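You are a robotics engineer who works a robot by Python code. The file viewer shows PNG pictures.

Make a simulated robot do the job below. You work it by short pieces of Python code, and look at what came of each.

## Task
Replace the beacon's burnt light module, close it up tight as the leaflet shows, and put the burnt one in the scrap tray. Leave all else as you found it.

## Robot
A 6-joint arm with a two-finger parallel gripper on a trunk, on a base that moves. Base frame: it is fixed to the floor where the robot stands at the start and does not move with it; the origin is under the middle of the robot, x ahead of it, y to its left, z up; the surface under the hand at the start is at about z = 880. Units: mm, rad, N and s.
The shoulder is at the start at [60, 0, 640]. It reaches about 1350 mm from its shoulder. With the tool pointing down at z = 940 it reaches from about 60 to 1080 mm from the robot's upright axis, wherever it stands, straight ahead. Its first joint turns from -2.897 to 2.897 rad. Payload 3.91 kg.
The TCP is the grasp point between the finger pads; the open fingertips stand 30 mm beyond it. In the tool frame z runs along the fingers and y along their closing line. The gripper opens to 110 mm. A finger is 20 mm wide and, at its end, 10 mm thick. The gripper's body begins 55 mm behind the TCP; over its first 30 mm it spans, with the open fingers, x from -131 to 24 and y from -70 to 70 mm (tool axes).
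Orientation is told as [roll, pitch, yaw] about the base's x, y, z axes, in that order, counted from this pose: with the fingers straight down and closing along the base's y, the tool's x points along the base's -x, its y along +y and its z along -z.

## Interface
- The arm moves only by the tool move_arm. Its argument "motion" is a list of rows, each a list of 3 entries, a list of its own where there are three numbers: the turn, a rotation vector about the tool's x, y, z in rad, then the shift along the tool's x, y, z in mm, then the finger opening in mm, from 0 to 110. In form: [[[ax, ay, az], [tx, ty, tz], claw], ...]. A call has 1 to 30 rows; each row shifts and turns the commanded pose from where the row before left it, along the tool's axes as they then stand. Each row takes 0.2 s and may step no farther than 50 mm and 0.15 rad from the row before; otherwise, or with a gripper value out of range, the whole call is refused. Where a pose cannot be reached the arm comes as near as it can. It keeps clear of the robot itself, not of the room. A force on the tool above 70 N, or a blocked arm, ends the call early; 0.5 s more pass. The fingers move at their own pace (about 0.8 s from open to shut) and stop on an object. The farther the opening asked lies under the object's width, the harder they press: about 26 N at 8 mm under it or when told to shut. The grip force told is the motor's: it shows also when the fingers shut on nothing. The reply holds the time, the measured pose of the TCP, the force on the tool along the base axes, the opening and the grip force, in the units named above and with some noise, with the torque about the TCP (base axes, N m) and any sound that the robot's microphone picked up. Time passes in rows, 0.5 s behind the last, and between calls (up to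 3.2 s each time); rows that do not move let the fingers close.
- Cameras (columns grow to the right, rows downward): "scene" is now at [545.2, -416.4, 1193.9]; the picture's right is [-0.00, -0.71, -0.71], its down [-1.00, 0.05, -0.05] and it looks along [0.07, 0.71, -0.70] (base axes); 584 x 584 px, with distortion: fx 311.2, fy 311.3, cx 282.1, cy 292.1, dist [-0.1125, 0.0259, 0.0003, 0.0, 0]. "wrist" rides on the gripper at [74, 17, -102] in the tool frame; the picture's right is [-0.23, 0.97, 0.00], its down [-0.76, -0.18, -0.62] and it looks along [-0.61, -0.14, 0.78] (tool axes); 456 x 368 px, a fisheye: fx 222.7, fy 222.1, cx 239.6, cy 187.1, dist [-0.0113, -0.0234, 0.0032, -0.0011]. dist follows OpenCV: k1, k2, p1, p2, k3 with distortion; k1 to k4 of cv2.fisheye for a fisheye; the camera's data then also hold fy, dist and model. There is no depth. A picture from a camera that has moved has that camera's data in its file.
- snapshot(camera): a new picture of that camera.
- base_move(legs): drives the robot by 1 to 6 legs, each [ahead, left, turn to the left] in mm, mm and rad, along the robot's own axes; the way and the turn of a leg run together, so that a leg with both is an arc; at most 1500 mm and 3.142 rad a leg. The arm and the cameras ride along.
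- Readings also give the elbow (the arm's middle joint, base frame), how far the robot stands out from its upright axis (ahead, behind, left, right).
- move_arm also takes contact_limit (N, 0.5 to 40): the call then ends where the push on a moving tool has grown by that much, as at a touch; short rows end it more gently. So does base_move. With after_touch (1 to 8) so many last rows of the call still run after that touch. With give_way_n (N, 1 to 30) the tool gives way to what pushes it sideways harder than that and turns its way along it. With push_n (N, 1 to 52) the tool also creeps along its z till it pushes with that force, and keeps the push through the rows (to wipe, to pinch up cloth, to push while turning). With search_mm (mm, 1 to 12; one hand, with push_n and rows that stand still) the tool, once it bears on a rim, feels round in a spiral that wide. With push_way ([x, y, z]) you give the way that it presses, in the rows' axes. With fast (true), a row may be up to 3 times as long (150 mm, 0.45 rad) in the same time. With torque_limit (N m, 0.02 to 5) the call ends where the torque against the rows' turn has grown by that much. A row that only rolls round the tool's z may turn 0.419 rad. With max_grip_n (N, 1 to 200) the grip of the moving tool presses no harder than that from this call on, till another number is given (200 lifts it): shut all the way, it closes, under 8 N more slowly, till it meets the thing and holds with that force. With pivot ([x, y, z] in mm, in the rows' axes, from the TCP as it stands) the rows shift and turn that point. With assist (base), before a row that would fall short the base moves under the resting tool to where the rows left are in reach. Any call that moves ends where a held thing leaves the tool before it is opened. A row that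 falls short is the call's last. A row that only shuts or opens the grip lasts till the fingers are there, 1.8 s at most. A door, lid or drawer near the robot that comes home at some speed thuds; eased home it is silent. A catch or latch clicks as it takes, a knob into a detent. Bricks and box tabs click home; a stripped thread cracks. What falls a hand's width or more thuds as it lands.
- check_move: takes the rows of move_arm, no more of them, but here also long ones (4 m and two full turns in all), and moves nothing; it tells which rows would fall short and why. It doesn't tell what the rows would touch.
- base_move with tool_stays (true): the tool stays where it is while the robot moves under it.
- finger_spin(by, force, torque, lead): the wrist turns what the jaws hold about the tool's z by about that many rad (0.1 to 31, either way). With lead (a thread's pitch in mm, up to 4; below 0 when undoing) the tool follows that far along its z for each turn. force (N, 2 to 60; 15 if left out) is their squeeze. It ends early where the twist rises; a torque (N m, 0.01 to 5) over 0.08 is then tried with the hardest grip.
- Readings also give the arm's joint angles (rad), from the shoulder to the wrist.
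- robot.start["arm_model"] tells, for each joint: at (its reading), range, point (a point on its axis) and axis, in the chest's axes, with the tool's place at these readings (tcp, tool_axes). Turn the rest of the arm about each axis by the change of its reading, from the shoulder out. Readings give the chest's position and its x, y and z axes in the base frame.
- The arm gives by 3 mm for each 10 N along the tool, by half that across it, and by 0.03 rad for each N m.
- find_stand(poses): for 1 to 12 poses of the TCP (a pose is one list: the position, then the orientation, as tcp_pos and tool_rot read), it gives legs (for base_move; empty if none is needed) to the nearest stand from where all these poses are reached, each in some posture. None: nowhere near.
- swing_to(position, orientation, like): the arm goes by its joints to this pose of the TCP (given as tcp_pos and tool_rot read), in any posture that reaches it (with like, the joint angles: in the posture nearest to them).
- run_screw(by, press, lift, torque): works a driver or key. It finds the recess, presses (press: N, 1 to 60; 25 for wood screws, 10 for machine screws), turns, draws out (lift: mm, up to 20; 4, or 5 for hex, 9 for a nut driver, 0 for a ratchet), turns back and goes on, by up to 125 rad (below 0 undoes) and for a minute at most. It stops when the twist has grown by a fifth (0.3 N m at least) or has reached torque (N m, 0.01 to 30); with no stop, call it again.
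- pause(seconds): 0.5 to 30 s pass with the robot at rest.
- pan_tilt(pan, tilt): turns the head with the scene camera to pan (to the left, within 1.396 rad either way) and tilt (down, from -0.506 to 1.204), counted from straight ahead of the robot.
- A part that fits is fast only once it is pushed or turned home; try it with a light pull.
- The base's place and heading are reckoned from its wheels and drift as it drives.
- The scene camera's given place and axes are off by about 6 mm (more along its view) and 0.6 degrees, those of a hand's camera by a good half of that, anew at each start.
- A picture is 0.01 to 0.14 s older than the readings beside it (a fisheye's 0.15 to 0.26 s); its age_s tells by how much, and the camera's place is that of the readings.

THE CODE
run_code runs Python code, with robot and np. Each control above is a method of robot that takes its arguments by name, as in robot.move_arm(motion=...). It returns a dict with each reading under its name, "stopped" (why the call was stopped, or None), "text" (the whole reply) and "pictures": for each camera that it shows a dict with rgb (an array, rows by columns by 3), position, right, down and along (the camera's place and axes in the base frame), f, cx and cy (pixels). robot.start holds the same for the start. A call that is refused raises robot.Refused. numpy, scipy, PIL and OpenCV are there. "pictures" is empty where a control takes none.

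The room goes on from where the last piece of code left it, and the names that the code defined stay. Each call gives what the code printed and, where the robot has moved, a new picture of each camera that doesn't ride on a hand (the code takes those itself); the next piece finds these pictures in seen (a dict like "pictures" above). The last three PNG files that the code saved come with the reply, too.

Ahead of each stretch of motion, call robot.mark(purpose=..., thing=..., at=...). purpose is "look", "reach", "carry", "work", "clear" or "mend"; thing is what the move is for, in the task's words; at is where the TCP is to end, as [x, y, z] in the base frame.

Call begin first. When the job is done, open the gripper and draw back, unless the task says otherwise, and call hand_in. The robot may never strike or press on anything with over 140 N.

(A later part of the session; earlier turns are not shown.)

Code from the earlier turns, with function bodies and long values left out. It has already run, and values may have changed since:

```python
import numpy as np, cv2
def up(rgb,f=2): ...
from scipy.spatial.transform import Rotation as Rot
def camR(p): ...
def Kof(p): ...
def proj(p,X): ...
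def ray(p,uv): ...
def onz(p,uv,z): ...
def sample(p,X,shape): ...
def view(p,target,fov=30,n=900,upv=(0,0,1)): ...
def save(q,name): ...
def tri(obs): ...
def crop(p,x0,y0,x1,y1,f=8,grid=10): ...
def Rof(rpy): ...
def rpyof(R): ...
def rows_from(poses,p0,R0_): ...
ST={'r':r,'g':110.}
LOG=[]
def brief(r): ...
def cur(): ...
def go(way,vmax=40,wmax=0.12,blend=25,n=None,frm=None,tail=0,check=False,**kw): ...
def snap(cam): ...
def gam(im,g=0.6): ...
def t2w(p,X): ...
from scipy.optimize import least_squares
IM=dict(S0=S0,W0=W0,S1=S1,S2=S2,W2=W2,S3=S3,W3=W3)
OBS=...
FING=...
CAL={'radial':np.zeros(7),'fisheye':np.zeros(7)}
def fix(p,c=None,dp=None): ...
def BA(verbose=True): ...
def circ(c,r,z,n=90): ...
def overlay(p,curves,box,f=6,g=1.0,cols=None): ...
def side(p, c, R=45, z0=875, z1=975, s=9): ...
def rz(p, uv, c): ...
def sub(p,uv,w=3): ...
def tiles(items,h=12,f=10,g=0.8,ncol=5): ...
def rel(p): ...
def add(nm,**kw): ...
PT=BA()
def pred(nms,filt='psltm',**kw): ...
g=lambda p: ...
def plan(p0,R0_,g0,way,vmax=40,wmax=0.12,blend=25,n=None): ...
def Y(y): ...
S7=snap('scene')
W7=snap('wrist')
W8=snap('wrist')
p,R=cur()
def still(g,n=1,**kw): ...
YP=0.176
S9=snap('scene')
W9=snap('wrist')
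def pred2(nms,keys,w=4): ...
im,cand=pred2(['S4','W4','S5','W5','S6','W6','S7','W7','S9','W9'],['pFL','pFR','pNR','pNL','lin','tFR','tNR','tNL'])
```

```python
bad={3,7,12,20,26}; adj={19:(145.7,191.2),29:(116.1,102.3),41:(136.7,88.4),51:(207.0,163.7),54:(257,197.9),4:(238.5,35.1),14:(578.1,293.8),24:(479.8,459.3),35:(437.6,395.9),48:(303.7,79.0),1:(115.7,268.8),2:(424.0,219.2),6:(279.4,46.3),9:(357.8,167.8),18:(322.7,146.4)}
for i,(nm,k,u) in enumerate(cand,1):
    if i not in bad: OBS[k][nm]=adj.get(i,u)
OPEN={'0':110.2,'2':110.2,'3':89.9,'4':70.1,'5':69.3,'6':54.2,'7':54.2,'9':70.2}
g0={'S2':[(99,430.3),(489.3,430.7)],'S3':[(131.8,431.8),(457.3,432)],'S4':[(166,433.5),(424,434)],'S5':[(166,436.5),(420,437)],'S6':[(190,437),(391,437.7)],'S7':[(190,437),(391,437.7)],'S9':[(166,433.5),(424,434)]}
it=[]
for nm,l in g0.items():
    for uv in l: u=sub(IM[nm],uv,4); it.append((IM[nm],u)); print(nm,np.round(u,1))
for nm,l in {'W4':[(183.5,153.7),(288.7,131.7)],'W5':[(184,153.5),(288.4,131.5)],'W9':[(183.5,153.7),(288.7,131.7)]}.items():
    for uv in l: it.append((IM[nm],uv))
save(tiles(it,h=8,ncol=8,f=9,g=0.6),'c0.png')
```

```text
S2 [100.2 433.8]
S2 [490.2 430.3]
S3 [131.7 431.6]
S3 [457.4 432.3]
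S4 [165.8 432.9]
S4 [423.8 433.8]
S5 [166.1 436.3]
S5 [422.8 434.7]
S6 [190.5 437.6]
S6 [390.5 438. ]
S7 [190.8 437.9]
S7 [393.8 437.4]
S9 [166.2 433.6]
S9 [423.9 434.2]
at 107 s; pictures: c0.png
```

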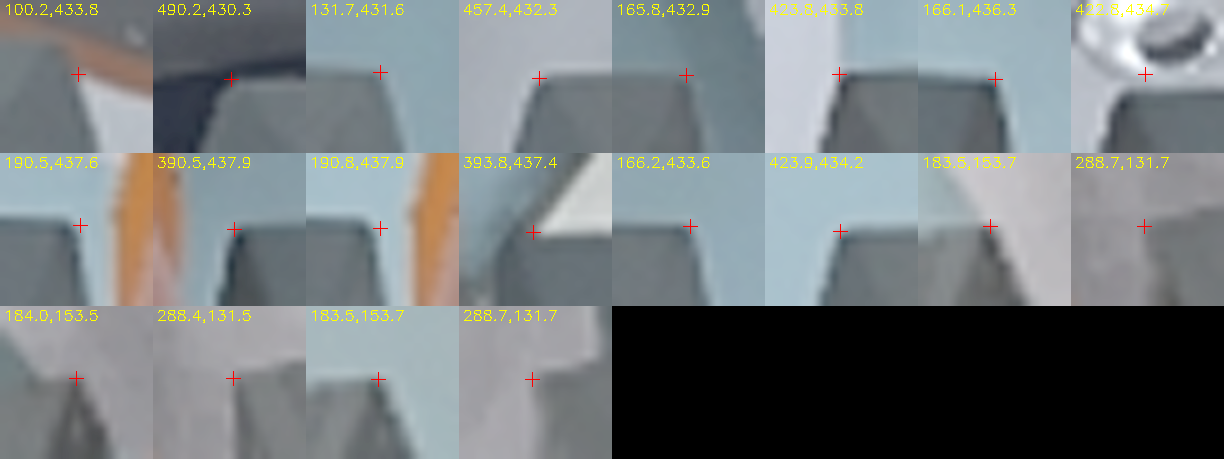

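```python
FING=[f[:1]+f[2:] for f in FING]
for nm,l in {'S4':[(165.8,433.1),(423.8,433.8)],'S5':[(166.1,436.3),(420,436.8)],'S6':[(190.1,437.3),(390.6,438)],'S7':[(190.1,437.4),(390.6,438)],'S9':[(166.2,433.6),(423.9,434.2)]}.items():
    FING+=[(nm,-1,1,l[0]),(nm,-1,-1,l[1])]
FING+=[('S4',1,1,(175.3,479.5)),('S4',1,-1,(411.5,479.5)),('S5',1,1,(175.8,482.5)),('S5',1,-1,(408,482.5))]
for nm,l in {'W4':[(183.5,153.7),(288.7,131.7)],'W5':[(184,153.5),(288.4,131.5)],'W9':[(183.5,153.7),(288.7,131.7)]}.items():
    FING+=[(nm,1,-1,l[0]),(nm,1,1,l[1])]
def meanrel(keys):
    A=[rel(IM[k]) for k in keys]; return np.mean([a[0] for a in A],0),Rot.from_matrix([a[1] for a in A]).mean().as_matrix()
NOMW=meanrel(['W0','W3','W4','W5','W6','W7','W9']); NOMS=meanrel(['S2','S3','S4','S5','S6','S7','S9']); print(NOMW[0],NOMS[0])
HEADC=np.array([-89.,0,-131])
STATE={}  # state -> 9 numbers: pose correction (6), head play (2), opening error
def camtool(nm,c,j=(0,0)):
    if nm[0]=='W': a,B=NOMW
    else: a,B=rel(IM[nm]) if nm in ('S0','S1') else NOMS
    a=a+B@c[:3]; B=B@Rot.from_rotvec(c[3:6]).as_matrix()
    if nm[0]=='S':
        J=Rot.from_rotvec([j[0],j[1],0]).as_matrix(); a=HEADC+J@(a-HEADC); B=J@B
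    return a,B
def toolpose(st,s=None):
    s=STATE.get(st,np.zeros(9)) if s is None else s
    t,R=IM['S'+st]['tcp']; return t+s[:3],Rot.from_rotvec(s[3:6]).as_matrix()@R
def cam(nm,cal=None,s=None,tool=False):
    p=IM[nm]; c=(cal or CAL)[p['model']]; s=STATE.get(nm[1:],np.zeros(9)) if s is None else s
    a,B=camtool(nm,c,s[6:8]); t,R=(np.zeros(3),np.eye(3)) if tool else toolpose(nm[1:],s)
    q=dict(p); q['position']=t+R@a; q['right'],q['down'],q['along']=(R@B).T; q['f']=p['f']*(1+c[6]); q['fy']=p['fy']*(1+c[6]); return q
FG=np.array([9.5,1,30.]); PL=np.array([477,-129.2,886.7,0.176,55,45.8,0,0])
def platept(pl,k):
    h=pl[4] if k[0]=='p' else pl[5]; v=np.array([1 if k[1]=='F' else -1,1 if k[2]=='L' else -1,0])*h
    return pl[:3]+Rot.from_euler('xyz',[pl[6],pl[7],pl[3]]).apply(v)
ISPL=lambda k:k in('pFL','pFR','pNR','pNL','sFL','sFR','sNR','sNL')
PRI=np.array([.8,.8,.6,.003,.003,.003,.004,.004,.3])
def BA(show=0.9):
    global FG,PL,PT
    names=[n for n in OBS if not ISPL(n)]
    X0=np.array([PT[n] if n in PT else tri([(cam(i),uv) for i,uv in OBS[n].items()])[0] for n in names])
    st=sorted({i[1:] for n in OBS for i in OBS[n]}|{f[0][1:] for f in FING}); ns=len(st)
    by={}
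    for n in OBS:
        for i,uv in OBS[n].items(): by.setdefault(i,[]).append((n,uv))
    fb={}
    for f in FING: fb.setdefault(f[0],[]).append(f[1:])
    def res(v,sh=False):
        c={'radial':v[:7],'fisheye':v[7:14]}; fg=v[14:17]; pl=v[17:25]; S=v[25:25+9*ns].reshape(-1,9); X=dict(zip(names,v[25+9*ns:].reshape(-1,3)))
        for k in OBS:
            if ISPL(k): X[k]=platept(pl,k)
        out=[]
        for i,l in by.items():
            e=proj(cam(i,c,S[st.index(i[1:])]),[X[n] for n,_ in l])-[uv for _,uv in l]; out.append(e.ravel()/0.4)
            if sh:
                for (n,_),ee in zip(l,e):
                    if np.abs(ee).max()>show: print('  res',n,i,ee.round(1))
        for i,l in fb.items():
            s=S[st.index(i[1:])]; o=OPEN[i[1:]]+s[8]
            e=proj(cam(i,c,s,True),[[sx*fg[0],sy*(o/2+fg[1]),fg[2]] for sx,sy,_ in l])-[uv for _,_,uv in l]; out.append(e.ravel()/0.5)
            if sh and np.abs(e).max()>show: print('  fing',i,e.round(1).tolist())
        out+=[v[:7]/[4,4,6,.008,.008,.008,.003],v[7:14]/[2.5,2.5,3,.005,.005,.005,.003],(fg-[9.5,0,30])/[1,1,.3],(S/PRI).ravel(),pl[6:8]/.003]
        return np.concatenate(out) if not sh else X
    v0=np.r_[CAL['radial'],CAL['fisheye'],FG,PL,np.concatenate([STATE.get(k,np.zeros(9)) for k in st]),X0.ravel()]
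    o=least_squares(res,v0,loss='soft_l1',f_scale=2,x_scale='jac'); v=o.x; PT=res(v,True)
    CAL['radial']=v[:7]; CAL['fisheye']=v[7:14]; FG=v[14:17]; PL=v[17:25]; sd=np.sqrt(np.diag(np.linalg.inv(o.jac.T@o.jac)))
    for k,s in zip(st,v[25:25+9*ns].reshape(-1,9)): STATE[k]=s; print(k,s[:3].round(2),(s[3:8]*1000).round(1),s[8].round(2))
    print('cost',o.cost,len(o.fun)); print(v[:7].round(4).tolist(),sd[:7].round(4).tolist()); print(v[7:14].round(4).tolist(),sd[7:14].round(4).tolist()); print('FG',FG,'PL',PL.round(4).tolist())
add('S9',sNL=(211.3,383.6),sNR=(361.2,385.1),bFL=(273.8,369.8),bFR=(310.3,370.0),bNR=(309.3,399.0),bNL=(273.5,398.3))
add('W9',sFR=(210.9,156.9),bNR=(232.3,129.9),bNL=(248.7,127.7),bFL=(252.3,142.2),bFR=(235.6,145.5))
BA()
for k,v in PT.items(): print(k,v.round(1))
```

```text
[  74.352   17.633 -101.304] [-75.184  -0.049 -31.211]
  res pFL S4 [-0.   1.8]
  res pNL S7 [ 0.2 -1. ]
  res tNR W9 [ 0.1 -1. ]
  res bFL W9 [-1.7  0.1]
  res bFR W9 [-1.1  0.1]
  res bNR W9 [-2.2  0.2]
  res bNL W9 [-1.3  0.1]
  fing W3 [[-0.3, 0.0], [0.4, -0.1], [0.4, 0.1], [0.3, -1.0]]
  fing S9 [[2.3, 0.0], [2.3, 0.6]]
0 [-0.05  0.47  0.15] [1.3 0.9 0.  3.6 1.1] 0.04
2 [ 0.22  0.14 -0.14] [ 0.9 -0.8  0.3 -2.4  1.7] 0.1
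3 [0.52 0.32 0.4 ] [ 3.  -0.3 -1.  -2.2  2.5] 0.33
4 [-0.57 -0.46  0.1 ] [ 2.2 -1.3  3.1 -2.6  2.3] 0.24
5 [-1.23 -0.97 -0.04] [-0.9 -3.5 -0.9  0.1 -2.6] -0.08
6 [ 0.92  0.63 -0.86] [-2.1 -0.5 -2.   4.2 -3.1] -0.31
7 [-0.55  0.83 -0.03] [-1.6  1.9 -0.9  5.2 -3.2] -0.32
9 [ 0.61 -1.22  0.29] [-5.2 -0.5  1.2 -7.2  0.9] 0.03
cost 133.9319662472388 399
[-3.0262, 0.4073, -3.7864, 0.0, -0.0022, -0.0032, -0.0] [0.2514, 0.3294, 0.4437, 0.0022, 0.002, 0.0011, 0.002]
[1.4794, 0.174, 0.2924, -0.0003, -0.0045, -0.0009, 0.0009] [0.2507, 0.3905, 0.7265, 0.0022, 0.0012, 0.0014, 0.0018]
FG [ 9.579  1.122 29.988] PL [477.0809, -127.8694, 886.8622, 0.1699, 54.7282, 46.4761, 0.005, 0.0019]
lin [ 591.6 -112.4  891.1]
lco [ 586.5 -104.1  884.3]
tFR [577.4 -10.6 881.9]
tNR [541.8 -16.8 882.3]
tNL [523.7  86.3 882. ]
mFL [561.8  13.6 925.4]
mFR [564.4   0.8 924.4]
mNR [551.2  -0.7 923.6]
mNL [548.8  12.5 924.4]
tab [ 405.8 -597.1  880. ]
bFL [ 482.4 -120.3  947.5]
bFR [ 484.9 -133.5  947.7]
bNR [ 471.  -136.3  946.9]
bNL [ 469.3 -122.5  947.5]
pFL [521.8 -64.7 887. ]
pFR [ 540.3 -172.6  886.5]
pNR [ 432.4 -191.1  886.7]
pNL [413.9 -83.2 887.2]
sFL [515.  -74.2 887. ]
sFR [ 530.7 -165.8  886.5]
sNR [ 439.1 -181.5  886.7]
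sNL [423.4 -89.9 887.2]
at 107 s; pictures: none, as the robot has not moved
```

```python
g=lambda p:cv2.cvtColor(p['rgb'],cv2.COLOR_RGB2GRAY).astype(np.float32)
a=snap('scene'); b=snap('wrist')
hw=lambda x:x*cv2.createHanningWindow(x.shape[::-1],cv2.CV_32F)
def shift(A,B,box):
    x0,y0,x1,y1=box; W=np.eye(2,3,dtype=np.float32)
    cc,W=cv2.findTransformECC(g(A)[y0:y1,x0:x1].copy(),g(B)[y0:y1,x0:x1].copy(),W,cv2.MOTION_TRANSLATION); return W[:,2].round(2),round(cc,3)
print(shift(S9,a,(170,200,410,430)),shift(S9,a,(120,425,180,520)),shift(W9,b,(170,45,310,170)))
print(a['position'],S9['position'],b['position'],W9['position'],a['along']-S9['along'],b['along']-W9['along'])
save(np.hstack([gam(crop(W9,190,70,290,180,6),0.7),gam(crop(b,190,70,290,180,6),0.7)]),'c1.png')
```

```text
(array([-0., -0.], dtype=float32), 1.0) (array([ 0.01, -0.01], dtype=float32), 1.0) (array([0., 0.], dtype=float32), 1.0)
[ 549.3 -114.2 1040.7] [ 549.3 -114.2 1040.7] [ 399.7 -124.7 1112.8] [ 399.7 -124.7 1112.8] [0. 0. 0.] [0. 0. 0.]
at 107 s; pictures: c1.png
```

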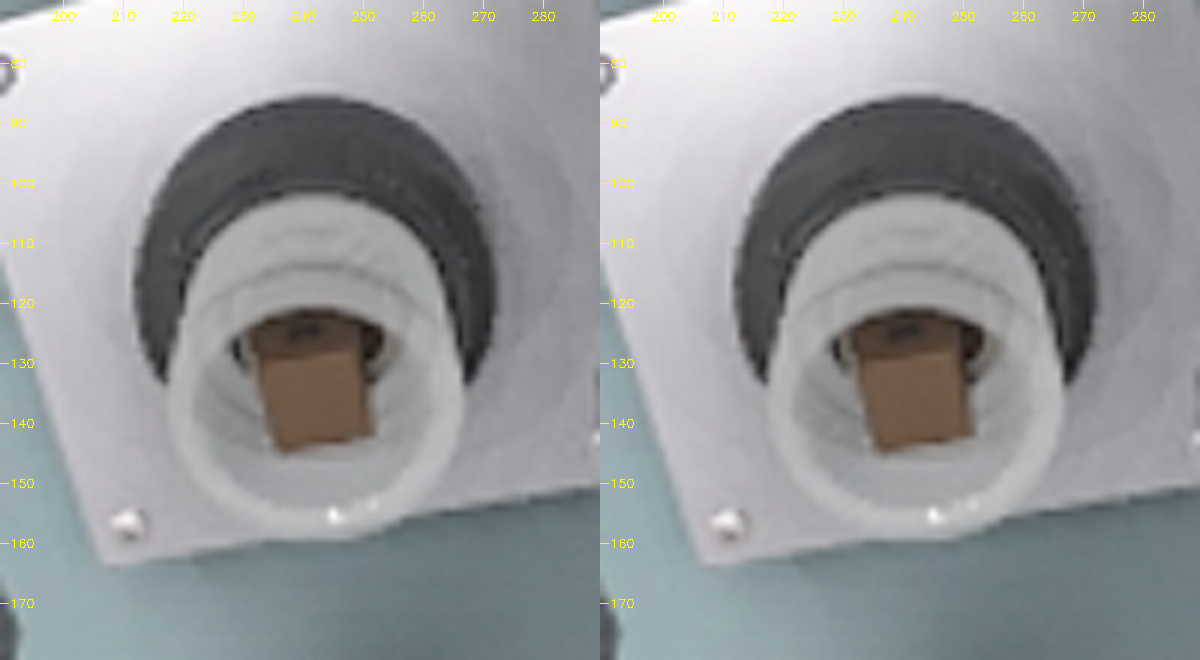

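```python
def rest(t=0.5):
    r=robot.pause(seconds=t); ST['r']=r; brief(r); return r
def shot(k,o=None):
    IM['S'+k]=snap('scene'); IM['W'+k]=snap('wrist'); OPEN[k]=ST['r']['opening'] if o is None else o; return IM['S'+k],IM['W'+k]
rest(); a,b=shot('10')
print(shift(S9,a,(170,200,410,430)),shift(S9,a,(120,425,180,520)),shift(W9,b,(170,45,310,170)))
print(a['position'],S9['position'],b['position'],W9['position'],a['along']-S9['along'],b['along']-W9['along'])
```

```text
t 107.8 pos [474.4, -127.8, 1010.0] rot [-0.003, 0.008, 0.186] F [-0.2, -0.9, 0.0] T [0.0, 0.02, 0.03] open 70.2 grip 0.1 j7 -0.48 stopped None
   > mean force: [-0.47, 0.14, -0.48]
(array([0.82, 0.13], dtype=float32), 0.999) (array([ 0.01, -0.08], dtype=float32), 0.998) (array([-2.72,  0.32], dtype=float32), 0.989)
[ 549.3 -114.2 1040.9] [ 549.3 -114.2 1040.7] [ 399.1 -124.8 1112.2] [ 399.7 -124.7 1112.8] [ 0.001  0.001 -0.   ] [-0.002  0.002 -0.002]
at 108 s; pictures: scene
```

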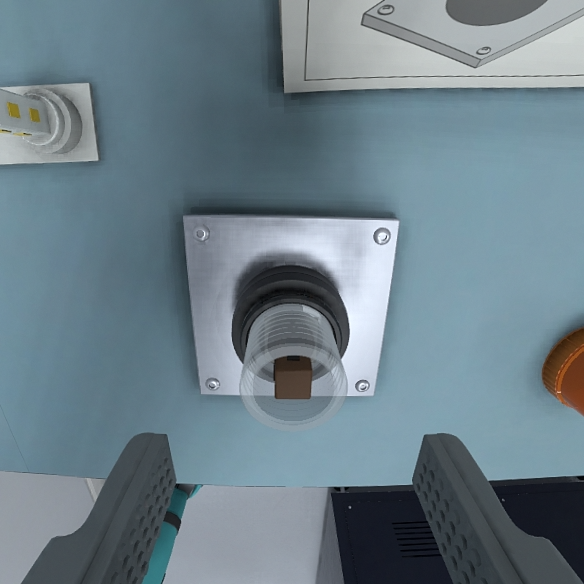

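```python
def track(A,B,uv,init=(0,0),h=7):
    x,y=uv; pa=cv2.getRectSubPix(g(A),(2*h+1,2*h+1),(float(x),float(y))); d=np.array(init,float)
    for i in range(15):
        pb=cv2.getRectSubPix(g(B),(2*h+3,2*h+3),(float(x+d[0]),float(y+d[1])))
        gx=(pb[1:-1,2:]-pb[1:-1,:-2])/2; gy=(pb[2:,1:-1]-pb[:-2,1:-1])/2; e=pa-pb[1:-1,1:-1]
        d+=np.linalg.lstsq(np.c_[gx.ravel(),gy.ravel(),np.ones(gx.size)],e.ravel(),rcond=None)[0][:2]
    return (x+d[0],y+d[1])
for k in OBS:
    for a_,b_,ini in (('S9','S10',(0.8,0.1)),('W9','W10',(-2.5,0.3))):
        if a_ in OBS[k]:
            u=OBS[k].pop(a_); OBS[k][b_]=track(IM[a_],IM[b_],u,ini,5); print(k,b_,np.round(np.array(OBS[k][b_])-u,1),end='; ')
FING=[(f[0].replace('9','10'),)+f[1:] for f in FING]
# unsettled wrist pictures get a state of their own
for k in ('3','4','7'):
    IM['W'+k+'w']=IM['W'+k]; IM['S'+k+'w']=IM['S'+k]; OPEN[k+'w']=OPEN[k]
    for n in OBS:
        if 'W'+k in OBS[n]: OBS[n]['W'+k+'w']=OBS[n].pop('W'+k)
    FING=[((f[0]+'w',)+f[1:] if f[0]=='W'+k else f) for f in FING]
del OBS['pFL']['S4']
print(); BA()
for k,v in PT.items(): print(k,v.round(1))
```

```text
pFL S10 [1.3 0.2]; pFR S10 [0.8 0.2]; pFR W10 [-2. -0.]; pNR S10 [0.5 0.2]; pNR W10 [-2.8  1.1]; pNL S10 [ 0.9 -0.1]; pNL W10 [-3.5 -0.2]; sFR W10 [-1.8  0.2]; sNR S10 [0.6 0.1]; sNL S10 [ 0.8 -0.1]; lin S10 [1.1 0.8]; lin W10 [-1.6 -0.1]; tFR S10 [1.7 0.8]; tNR S10 [ 1.7 -0.2]; tNR W10 [-0.9 -1.7]; tNL W10 [-1.1 -1.2]; bFL S10 [ 0.9 -0.1]; bFL W10 [-3.1  0.2]; bFR S10 [0.9 0.1]; bFR W10 [-3.4  0.1]; bNR S10 [ 0.8 -0.1]; bNR W10 [-3.   0.1]; bNL S10 [ 0.9 -0.1]; bNL W10 [-3.4  0.2]; 
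  res pFL S5 [-0.2  0.9]
  fing W3w [[-0.3, 0.0], [0.4, -0.2], [0.0, 0.1], [-0.1, -1.0]]
0 [0.05 0.37 0.11] [0.7 0.5 0.2 3.2 1.4] 0.03
10 [ 0.57 -0.56  0.42] [-0.6 -0.8 -0.8 -3.   1.3] 0.03
2 [ 0.02  0.12 -0.12] [ 0.8 -0.2 -0.  -2.6  1.4] 0.07
3 [0.31 0.16 0.34] [ 1.7 -0.3  0.8 -2.6  1.6] 0.36
3w [0.71 0.34 0.07] [ 1.3 -0.7 -3.4  0.   0. ] 0.01
4 [-0.5  -0.58 -0.05] [-0.4 -0.9  3.7 -2.9  1.8] 0.23
4w [-0.37 -0.46  0.34] [-0.7 -0.2  1.3 -0.  -0. ] 0.03
5 [-1.13 -1.28  0.05] [-0.8 -3.6 -0.2 -0.2 -2.9] -0.1
6 [ 1.05  0.4  -0.79] [-1.8 -1.  -1.4  3.8 -3.4] -0.3
7 [-0.48  0.72  0.23] [-0.6  1.1 -0.6  4.3 -3.3] -0.32
7w [-0.24  0.53 -0.82] [-1.1  2.2  0.5 -0.  -0. ] 0.0
cost 83.88984170001997 424
[-2.9362, 0.5039, -3.8467, 0.0001, -0.0026, -0.003, 0.0006] [0.2502, 0.3423, 0.4546, 0.0022, 0.002, 0.0012, 0.0023]
[1.5004, 0.1094, 0.4627, -0.0007, -0.0038, -0.0008, 0.0004] [0.2732, 0.4002, 0.7164, 0.0023, 0.0014, 0.0014, 0.0019]
FG [ 9.546  1.121 29.984] PL [477.156, -128.0932, 887.071, 0.1705, 54.6574, 46.42, 0.0062, 0.0012]
lin [ 591.5 -112.7  891.3]
lco [ 586.4 -104.4  884.7]
tFR [577.3 -10.9 882.3]
tNR [541.9 -17.  882.3]
tNL [523.7  86.1 882. ]
mFL [561.5  12.9 925.9]
mFR [564.1  -0.1 925.3]
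mNR [550.9  -1.3 924.1]
mNL [548.6  11.8 924.9]
tab [ 405.4 -596.9  880.1]
bFL [ 482.5 -120.5  947.8]
bFR [ 484.9 -133.9  947.8]
bNR [ 471.  -136.5  947. ]
bNL [ 469.4 -122.8  947.8]
pFL [521.7 -65.  887.3]
pFR [ 540.3 -172.7  886.7]
pNR [ 432.6 -191.2  886.8]
pNL [414.  -83.5 887.5]
sFL [515.  -74.5 887.3]
sFR [ 530.8 -166.   886.7]
sNR [ 439.3 -181.7  886.8]
sNL [423.5 -90.2 887.4]
at 108 s; pictures: none, as the robot has not moved
```

```python
def overlay(q,curves,box,f=6,g=1.0,cols=None):
    im=gam(crop(q,*box,f),g)
    cols=cols or [(0,255,0),(0,255,255),(255,0,255),(255,255,255),(0,128,255),(255,0,0)]
    for k,c in enumerate(curves):
        uv=(proj(q,c)-box[:2]+0.5)*f
        for u in uv: cv2.circle(im,(int(round(u[0])),int(round(u[1]))),1,cols[k%len(cols)],-1)
    return im
def fitcirc(obs,x0,fixc=None):
    def res(v):
        c=v[:2] if fixc is None else fixc; out=[]
        for q,pts in obs:
            X=onz(q,pts,v[3]); out+=list((np.linalg.norm(X[:,:2]-c,axis=1)-v[2]))
        return np.r_[out,(v[:2]-x0[:2])*1e-3]
    o=least_squares(res,np.array(x0,float)); return o.x.round(2),np.abs(o.fun).max().round(2)
s,w=cam('S10'),cam('W10'); BC=PL[:2].copy()
sp=lambda l:np.array(l)/6+[200,250]-0.5+[0.9,0]
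wp=lambda l:np.array(l)/10+[190,70]-0.5+[-3.3,0.15]
print('lens in',fitcirc([(s,sp([(312,840),(553,636),(797,840),(553,1031)])),(w,wp([(320,680),(520,510),(735,680),(530,848)]))],[*BC,15,950]))
print('lens out',fitcirc([(s,sp([(229,840),(553,575),(882,840),(553,1093)])),(w,wp([(280,680),(775,680),(530,900)]))],[*BC,20,950]))
print('neck top out',fitcirc([(s,sp([(243,545),(545,290),(843,545)]))],[*BC,24,920],BC))
print('neck top in',fitcirc([(s,sp([(272,545),(545,317),(815,545)]))],[*BC,24,920],BC))
print('shoulder',fitcirc([(s,sp([(184,490),(543,179),(894,490)]))],[*BC,30,910],BC))
cs=[circ(BC,30,887),circ(BC,30,911),circ(BC,24.5,920),circ(BC,21,920),circ(BC,20,951),circ(BC,15,951)]
save(overlay(s,cs,(215,250,375,445),6,0.6),'c0.png'); save(overlay(w,cs,(195,75,285,170),10,0.7),'c1.png')
```

```text
lens in (array([ 476.82, -128.37,   15.46,  950.77]), np.float64(1.18))
lens out (array([ 476.81, -128.39,   19.82,  951.63]), np.float64(0.38))
neck top out (array([ 477.16, -128.09,   23.4 ,  917.85]), np.float64(0.31))
neck top in (array([ 477.16, -128.09,   21.2 ,  917.72]), np.float64(0.35))
shoulder (array([ 477.16, -128.09,   29.16,  909.4 ]), np.float64(0.17))
at 108 s; pictures: c0.png, c1.png
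```

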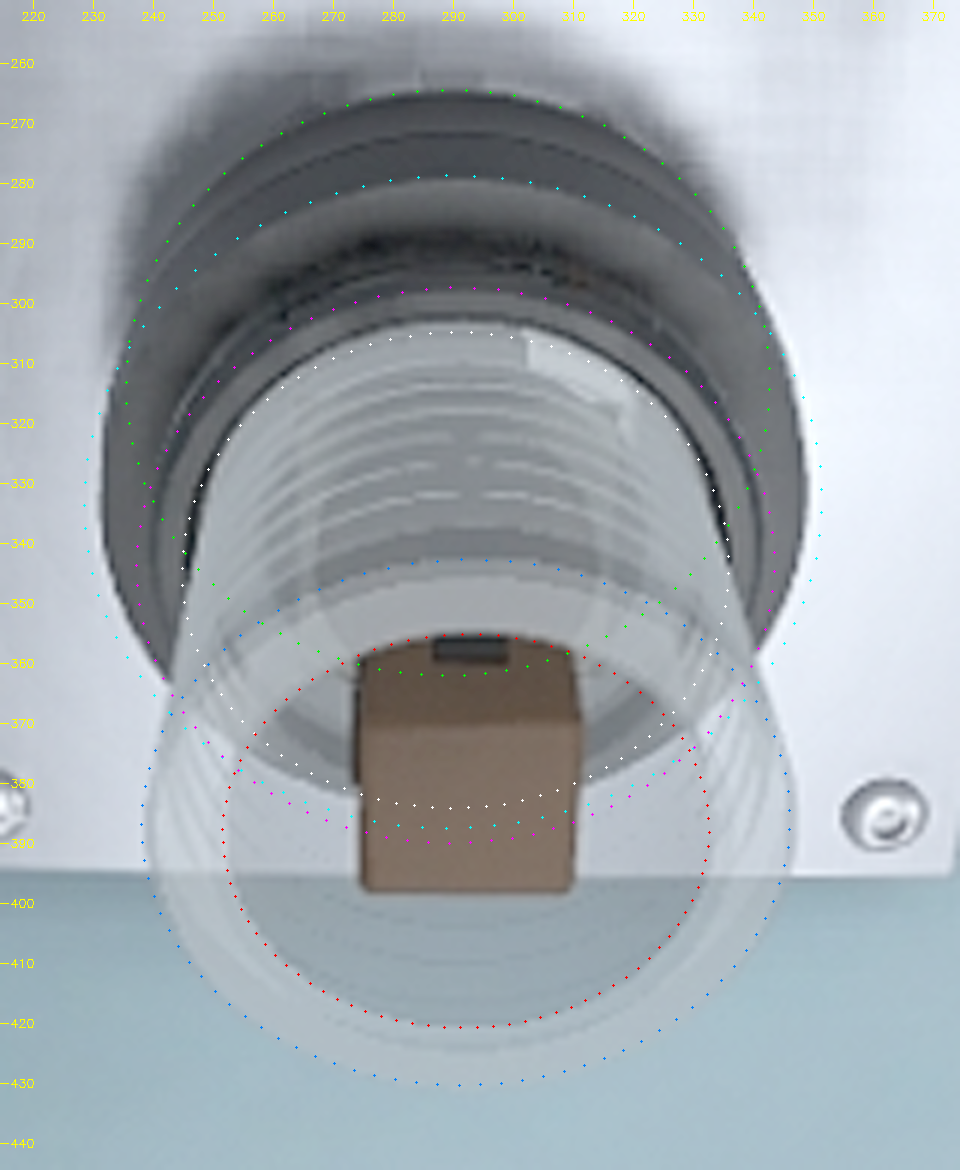

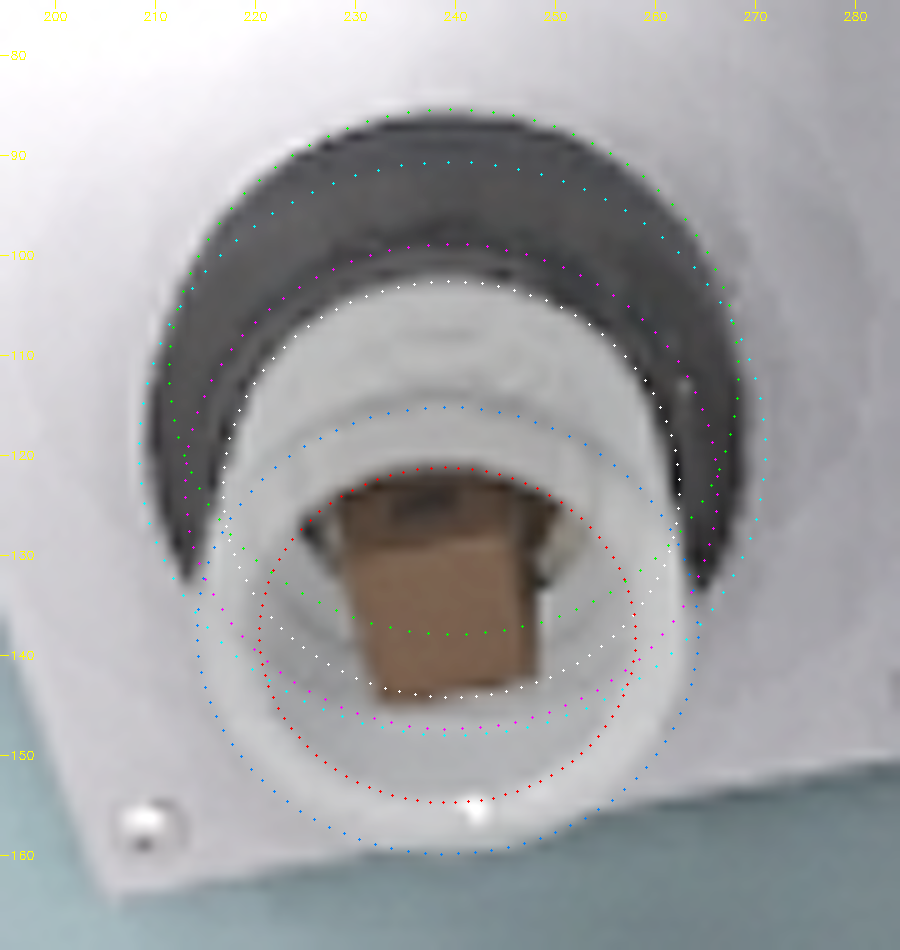

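```python
RP=Rof([0.004,0.001,0.1705])
robot.mark(purpose='reach',thing='lens',at=[476.9,-128.3,959])
r=go([([476.9,-128.3,990],RP,54),([476.9,-128.3,959],RP,54)],vmax=18,blend=12,frm=toolpose('10'),tail=2)
a,b=shot('11')
def pnp(k,obs,fing=None,prior=1.0):
    # obs: list of (imagename, 3D point, uv); fing: list of (imagename,sx,sy,uv)
    def res(s):
        out=[]
        for nm,X,uv in obs: out+=list((proj(cam(nm,None,s),X)[0]-uv)/0.4)
        for nm,sx,sy,uv in fing or []:
            o=OPEN[k]+s[8]; out+=list((proj(cam(nm,None,s,True),[sx*FG[0],sy*(o/2+FG[1]),FG[2]])[0]-uv)/0.5)
        return np.r_[out,s/PRI/prior]
    o=least_squares(res,np.zeros(9),loss='soft_l1',f_scale=2,x_scale='jac'); STATE[k]=o.x; t,R=toolpose(k)
    print('state',k,'pose',t.round(2),rpyof(R).round(4).tolist(),'head',(o.x[6:8]*1000).round(1),'res',(o.fun[:-9]*0.4).round(1).tolist()); return t,R
def auto(k,keys=('pFL','pFR','pNR','pNL','lin','tFR','tNR','tNL'),skip=(),w=4):
    it=[]; obs=[]; fing=[]
    for nm in ('S'+k,'W'+k):
        q=cam(nm)
        for n in keys:
            if (PT[n]-q['position'])@q['along']<0 or (nm[0],n) in skip or (nm[0]=='W' and n=='lin'): continue
            uv=proj(q,PT[n])[0]
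            if 8<uv[0]<q['rgb'].shape[1]-8 and 8<uv[1]<q['rgb'].shape[0]-8:
                c=q['rgb'][int(uv[1])-4:int(uv[1])+5,int(uv[0])-4:int(uv[0])+5].reshape(-1,3).astype(float)
                if c.max()<95 or (c[:,0]-c[:,2]).mean()>50: continue
                u=sub(q,uv,w); it.append((q,u)); obs.append((nm,PT[n],u)); print(len(it),nm,n,np.round(np.array(u)-uv,1),end='; ')
    q=cam('S'+k,tool=True)
    for sy in (1,-1):
        uv=proj(q,[-FG[0],sy*(OPEN[k]/2+FG[1]),FG[2]])[0]; u=sub(q,uv,4); it.append((q,u)); fing.append(('S'+k,-1,sy,u)); print(len(it),'fing',np.round(np.array(u)-uv,1),end='; ')
    print(); return obs,fing,tiles(it,h=8,ncol=8,f=9)
obs,fing,im=auto('11'); save(im,'c0.png'); pnp('11',obs,fing)
up(b['rgb'],2).save('c1.png')
```

```text
t 109.2 pos [478.5, -127.1, 959.0] rot [0.005, 0.003, 0.165] F [0.2, -0.5, -0.3] T [-0.03, -0.01, 0.01] open 54.3 grip 0.1 j7 -0.464 stopped None
   > mean force: [-0.37, 0.19, -0.01]
   > joints allow a turn about the tool's z of: [3.316, -2.443]
1 S11 pFL [ 0.2 -3.6]; 2 S11 pFR [ 2.4 -0.4]; 3 S11 lin [ 1.2 -3.1]; 4 S11 tNR [-0.1 -2.9]; 5 W11 pFR [-0.  0.]; 6 W11 pNR [0.4 0.3]; 7 W11 pNL [-0.6 -0.2]; 8 W11 tFR [-0. -0.]; 9 W11 tNR [ 0.1 -0. ]; 10 W11 tNL [-0.8  0.4]; 11 fing [ 2.6 -0.8]; 12 fing [ 2.  -0.5]; 
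state 11 pose [ 478.36 -127.76  958.61] [0.0081, 0.0042, 0.1672] head [-2.8  1.5] res [0.1, 1.5, -0.4, -0.6, 0.3, -0.1, 0.6, 0.4, 0.2, 0.5, 0.1, -0.1, 1.4, 0.7, 0.1, 0.4, 0.1, 0.5, 0.7, 0.1, -0.6, -0.3, -0.4, -0.3]
at 109 s; pictures: scene, c0.png, c1.png
```

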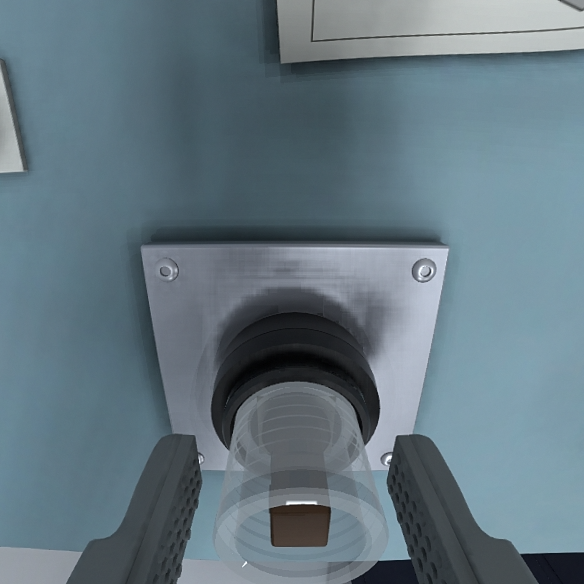

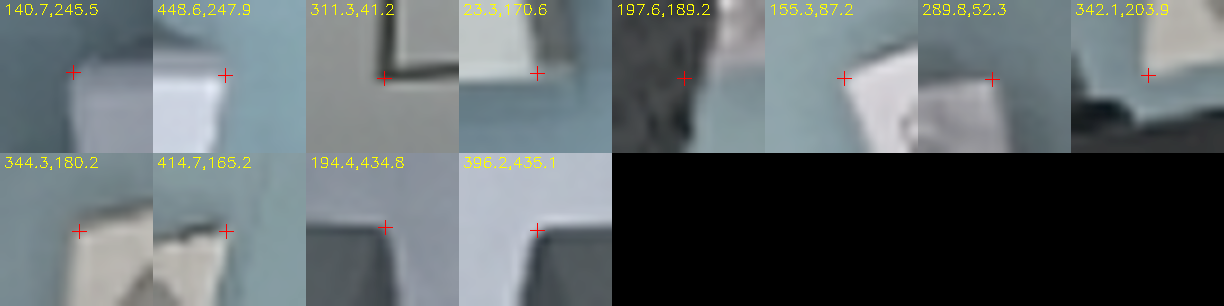

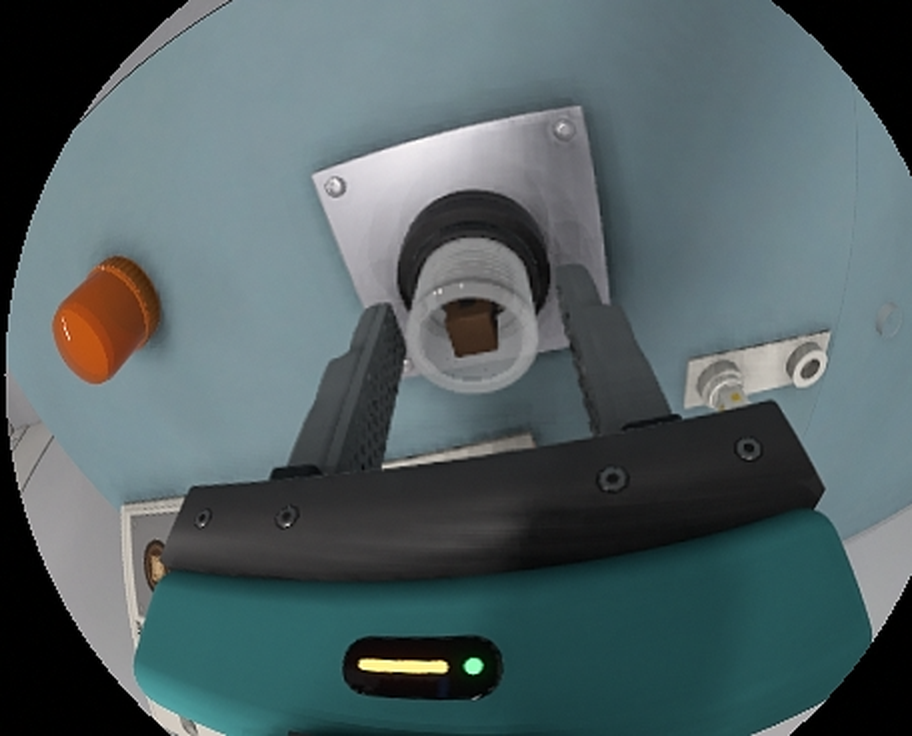

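```python
def step(d,g,n=1,tail=0,rv=(0,0,0),**kw):
    # d in base axes, split over n rows
    p,R=cur(); t=(R.T@np.array(d,float))/n
    rows=[[(np.array(rv,float)/n).tolist(),t.tolist(),float(g)]]*n+[[[0,0,0],[0,0,0],float(g)]]*tail
    r=robot.move_arm(motion=rows,**kw); ST['r']=r; ST['g']=g; LOG.append(r); brief(r); return r
p,R=cur()
r=robot.move_arm(motion=[[[0,0,0],(R.T@np.array([-1.2,-0.5,0])).tolist(),54.],[[0,0,0],[0,0,0],0.],[[0,0,0],[0,0,0],0.]],max_grip_n=10); ST['r']=r; ST['g']=0; brief(r)
a,b=shot('12'); LENS_SEAT=cur()
obs,fing,im=auto('12',skip=[('W','pFR'),('S','pFL'),('W','tFR')]); save(im,'c0.png'); pnp('12',obs,fing)
robot.mark(purpose='carry',thing='lens',at=[470,-238,928])
r=step([0,0,10],0,n=2,contact_limit=8)
```

```text
t 111.1 pos [478.0, -128.6, 957.4] rot [0.008, -0.003, 0.165] F [-0.3, 0.7, 0.0] T [-0.03, -0.01, 0.01] open 39.3 grip 10.3 j7 -0.469 stopped None
   > mean force: [0.0, -0.06, -0.18]
   > joints allow a turn about the tool's z of: [3.491, -2.443]
1 S12 pFR [ 1.7 -1.2]; 2 S12 pNL [-0.  0.]; 3 S12 lin [ 2.1 -2.2]; 4 S12 tNR [ 2.4 -3.8]; 5 W12 pFL [-3.7  2. ]; 6 W12 pNR [0.7 0.3]; 7 W12 pNL [-0.3  0.6]; 8 W12 tNR [ 0.1 -0. ]; 9 W12 tNL [-0.2  1.3]; 10 fing [ 2.  -1.8]; 11 fing [ 1.8 -0.6]; 
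state 12 pose [ 477.18 -128.81  957.17] [0.0071, -0.0086, 0.1682] head [-2.8  1.3] res [0.1, -0.3, 0.1, -0.8, 0.6, 0.0, -0.4, 0.8, 3.7, -1.5, -0.5, -0.0, 1.0, 0.2, -0.2, 0.5, -0.1, -0.6, -0.2, 0.6, -0.2, -0.1]
t 112.0 pos [478.1, -127.8, 968.3] rot [0.008, -0.003, 0.165] F [-0.2, 0.5, -0.3] T [0.01, 0.0, 0.0] open 39.3 grip 9.9 j7 -0.468 stopped None
   > joints allow a turn about the tool's z of: [3.491, -2.443]
at 112 s; pictures: scene, c0.png
```

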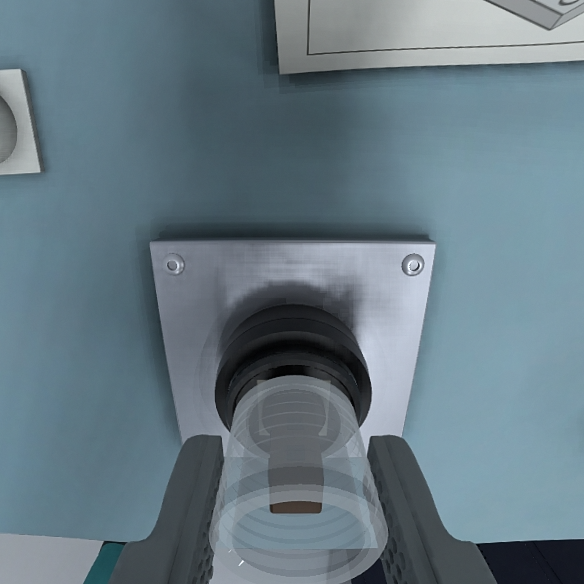

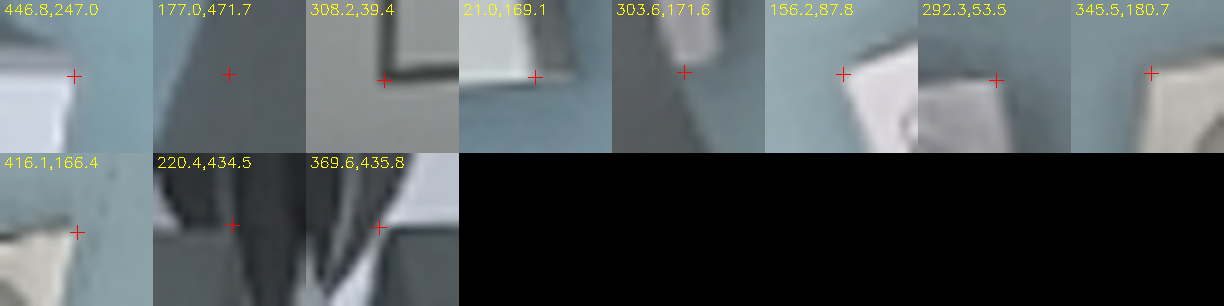

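```python
p,R=cur(); RP=Rof([0.003,0.0,0.1705])
r=go([(p+[0,0,42],R,0),([474,-200,1010],RP,0),([472,-240,985],RP,0),([472,-240,934],RP,0)],vmax=25,blend=12)
a,b=shot('13')
r=go([([472,-240,918],RP,0)],n=8,contact_limit=2.5)
a,b=shot('14'); up(b['rgb'],2).save('c1.png')
```

```text
t 114.6 pos [471.6, -241.4, 933.1] rot [0.005, 0.005, 0.175] F [0.3, 0.3, 0.5] T [0.02, 0.02, 0.04] open 39.3 grip 9.0 j7 -0.705 stopped None
   > joints allow a turn about the tool's z of: [3.665, -2.269]
t 116.6 pos [471.7, -240.7, 924.1] rot [0.006, -0.002, 0.164] F [0.3, 0.1, 0.9] T [0.02, 0.06, 0.0] open 39.3 grip 10.0 j7 -0.7 stopped stopped in row 7: the force on the tool changed by as much as was asked; the commanded pose now lies on the row's line, as far along as the tool got
   > joints allow a turn about the tool's z of: [3.665, -2.269]
   > stopped in row 7: the force on the tool changed by as much as was asked; the commanded pose now lies on the row's line, as far along as the tool got
at 117 s; pictures: scene, c1.png
```

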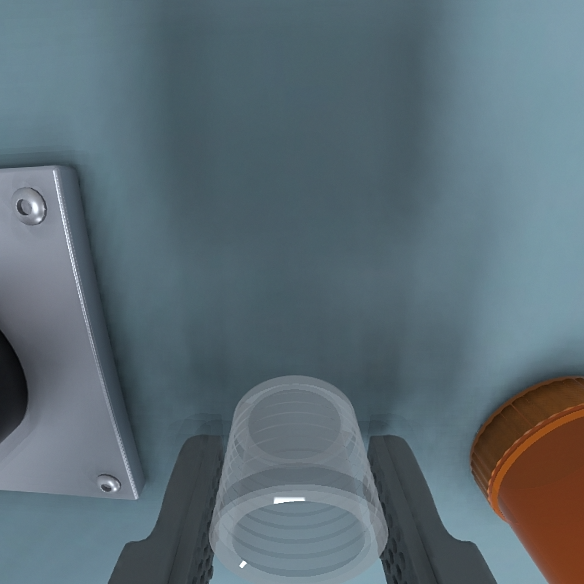

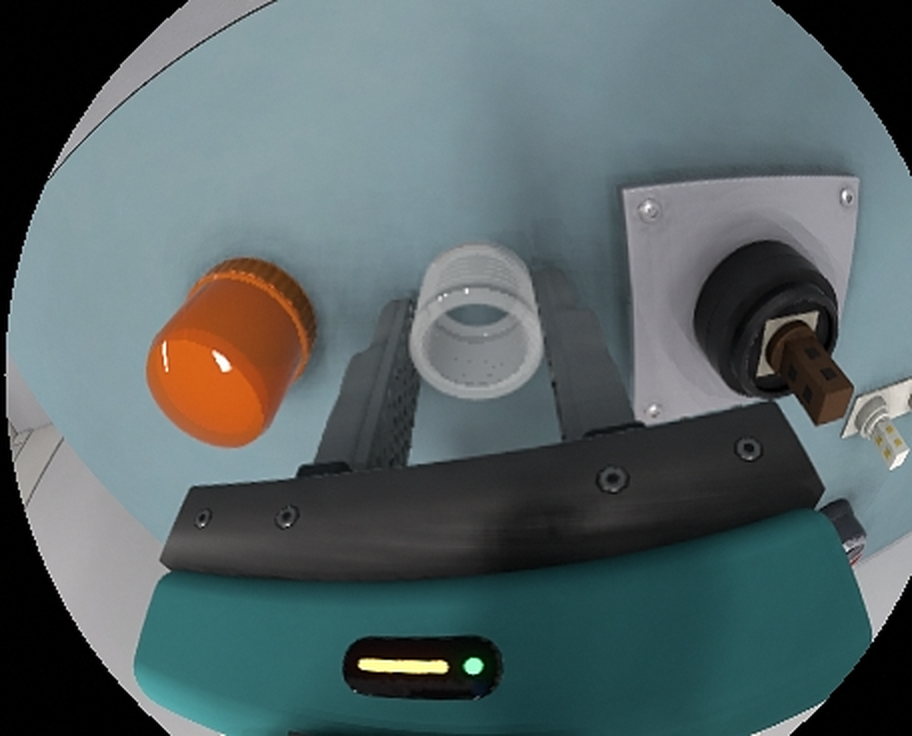

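```python
LENS_PARK=cur(); p,R=cur()
robot.mark(purpose='clear',thing='lens',at=(p+[0,0,45]).tolist())
still(54)
robot.mark(purpose='reach',thing='burnt light module',at=[476.9,-128.3,988])
r=go([(p+[0,0,45],R,54),([473,-215,992],RP,32),([476.9,-128.3,990],RP,32)],vmax=28,blend=15,tail=2)
a,b=shot('15')
obs,fing,im=auto('15'); save(im,'c2.png'); pnp('15',obs,fing)
save(gam(crop(a,210,270,375,460,6),0.6),'c0.png'); save(gam(crop(b,195,80,285,180,10),0.7),'c1.png')
```

```text
t 117.1 pos [472.0, -240.8, 924.3] rot [0.006, 0.0, 0.164] F [-0.3, 0.3, 0.2] T [0.0, -0.02, 0.01] open 54.3 grip 0.0 j7 -0.698 stopped None
   > mean force: [-0.25, -0.01, 0.27]
   > joints allow a turn about the tool's z of: [3.665, -2.269]
t 119.6 pos [476.7, -125.8, 988.9] rot [-0.004, 0.0, 0.174] F [0.1, -0.1, 0.8] T [0.02, 0.02, 0.01] open 32.1 grip 0.0 j7 -0.469 stopped None
   > mean force: [0.06, -0.01, 0.01]
   > joints allow a turn about the tool's z of: [3.491, -2.443]
1 S15 pFL [-0.7 -3.8]; 2 S15 pFR [ 0.2 -1.6]; 3 S15 pNR [-0.4 -1. ]; 4 S15 pNL [-0.8 -2.4]; 5 S15 lin [-0.1 -3.5]; 6 S15 tFR [ 0.2 -3.5]; 7 S15 tNR [0. 0.]; 8 W15 pFL [0.9 0.5]; 9 W15 pNR [1.  0.7]; 10 W15 pNL [0.4 0.3]; 11 W15 tFR [0.3 0.6]; 12 W15 tNR [ 1.1 -0.7]; 13 W15 tNL [0.2 0.9]; 14 fing [ 2.3 -0.6]; 15 fing [ 2.5 -0.8]; 
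state 15 pose [ 476.25 -127.09  988.86] [-0.0025, 0.001, 0.1756] head [-3.5  1.3] res [0.4, 1.2, 0.2, -0.5, 0.1, -0.2, 0.2, 0.2, 0.0, 0.3, -0.2, 0.5, -0.1, -2.9, -0.0, 0.1, 0.3, -0.4, 1.0, 0.4, 0.3, -0.2, -0.4, 1.2, 0.1, -0.4, -0.3, -0.3, -0.3, 0.0]
at 120 s; pictures: scene, c2.png, c0.png, c1.png
```

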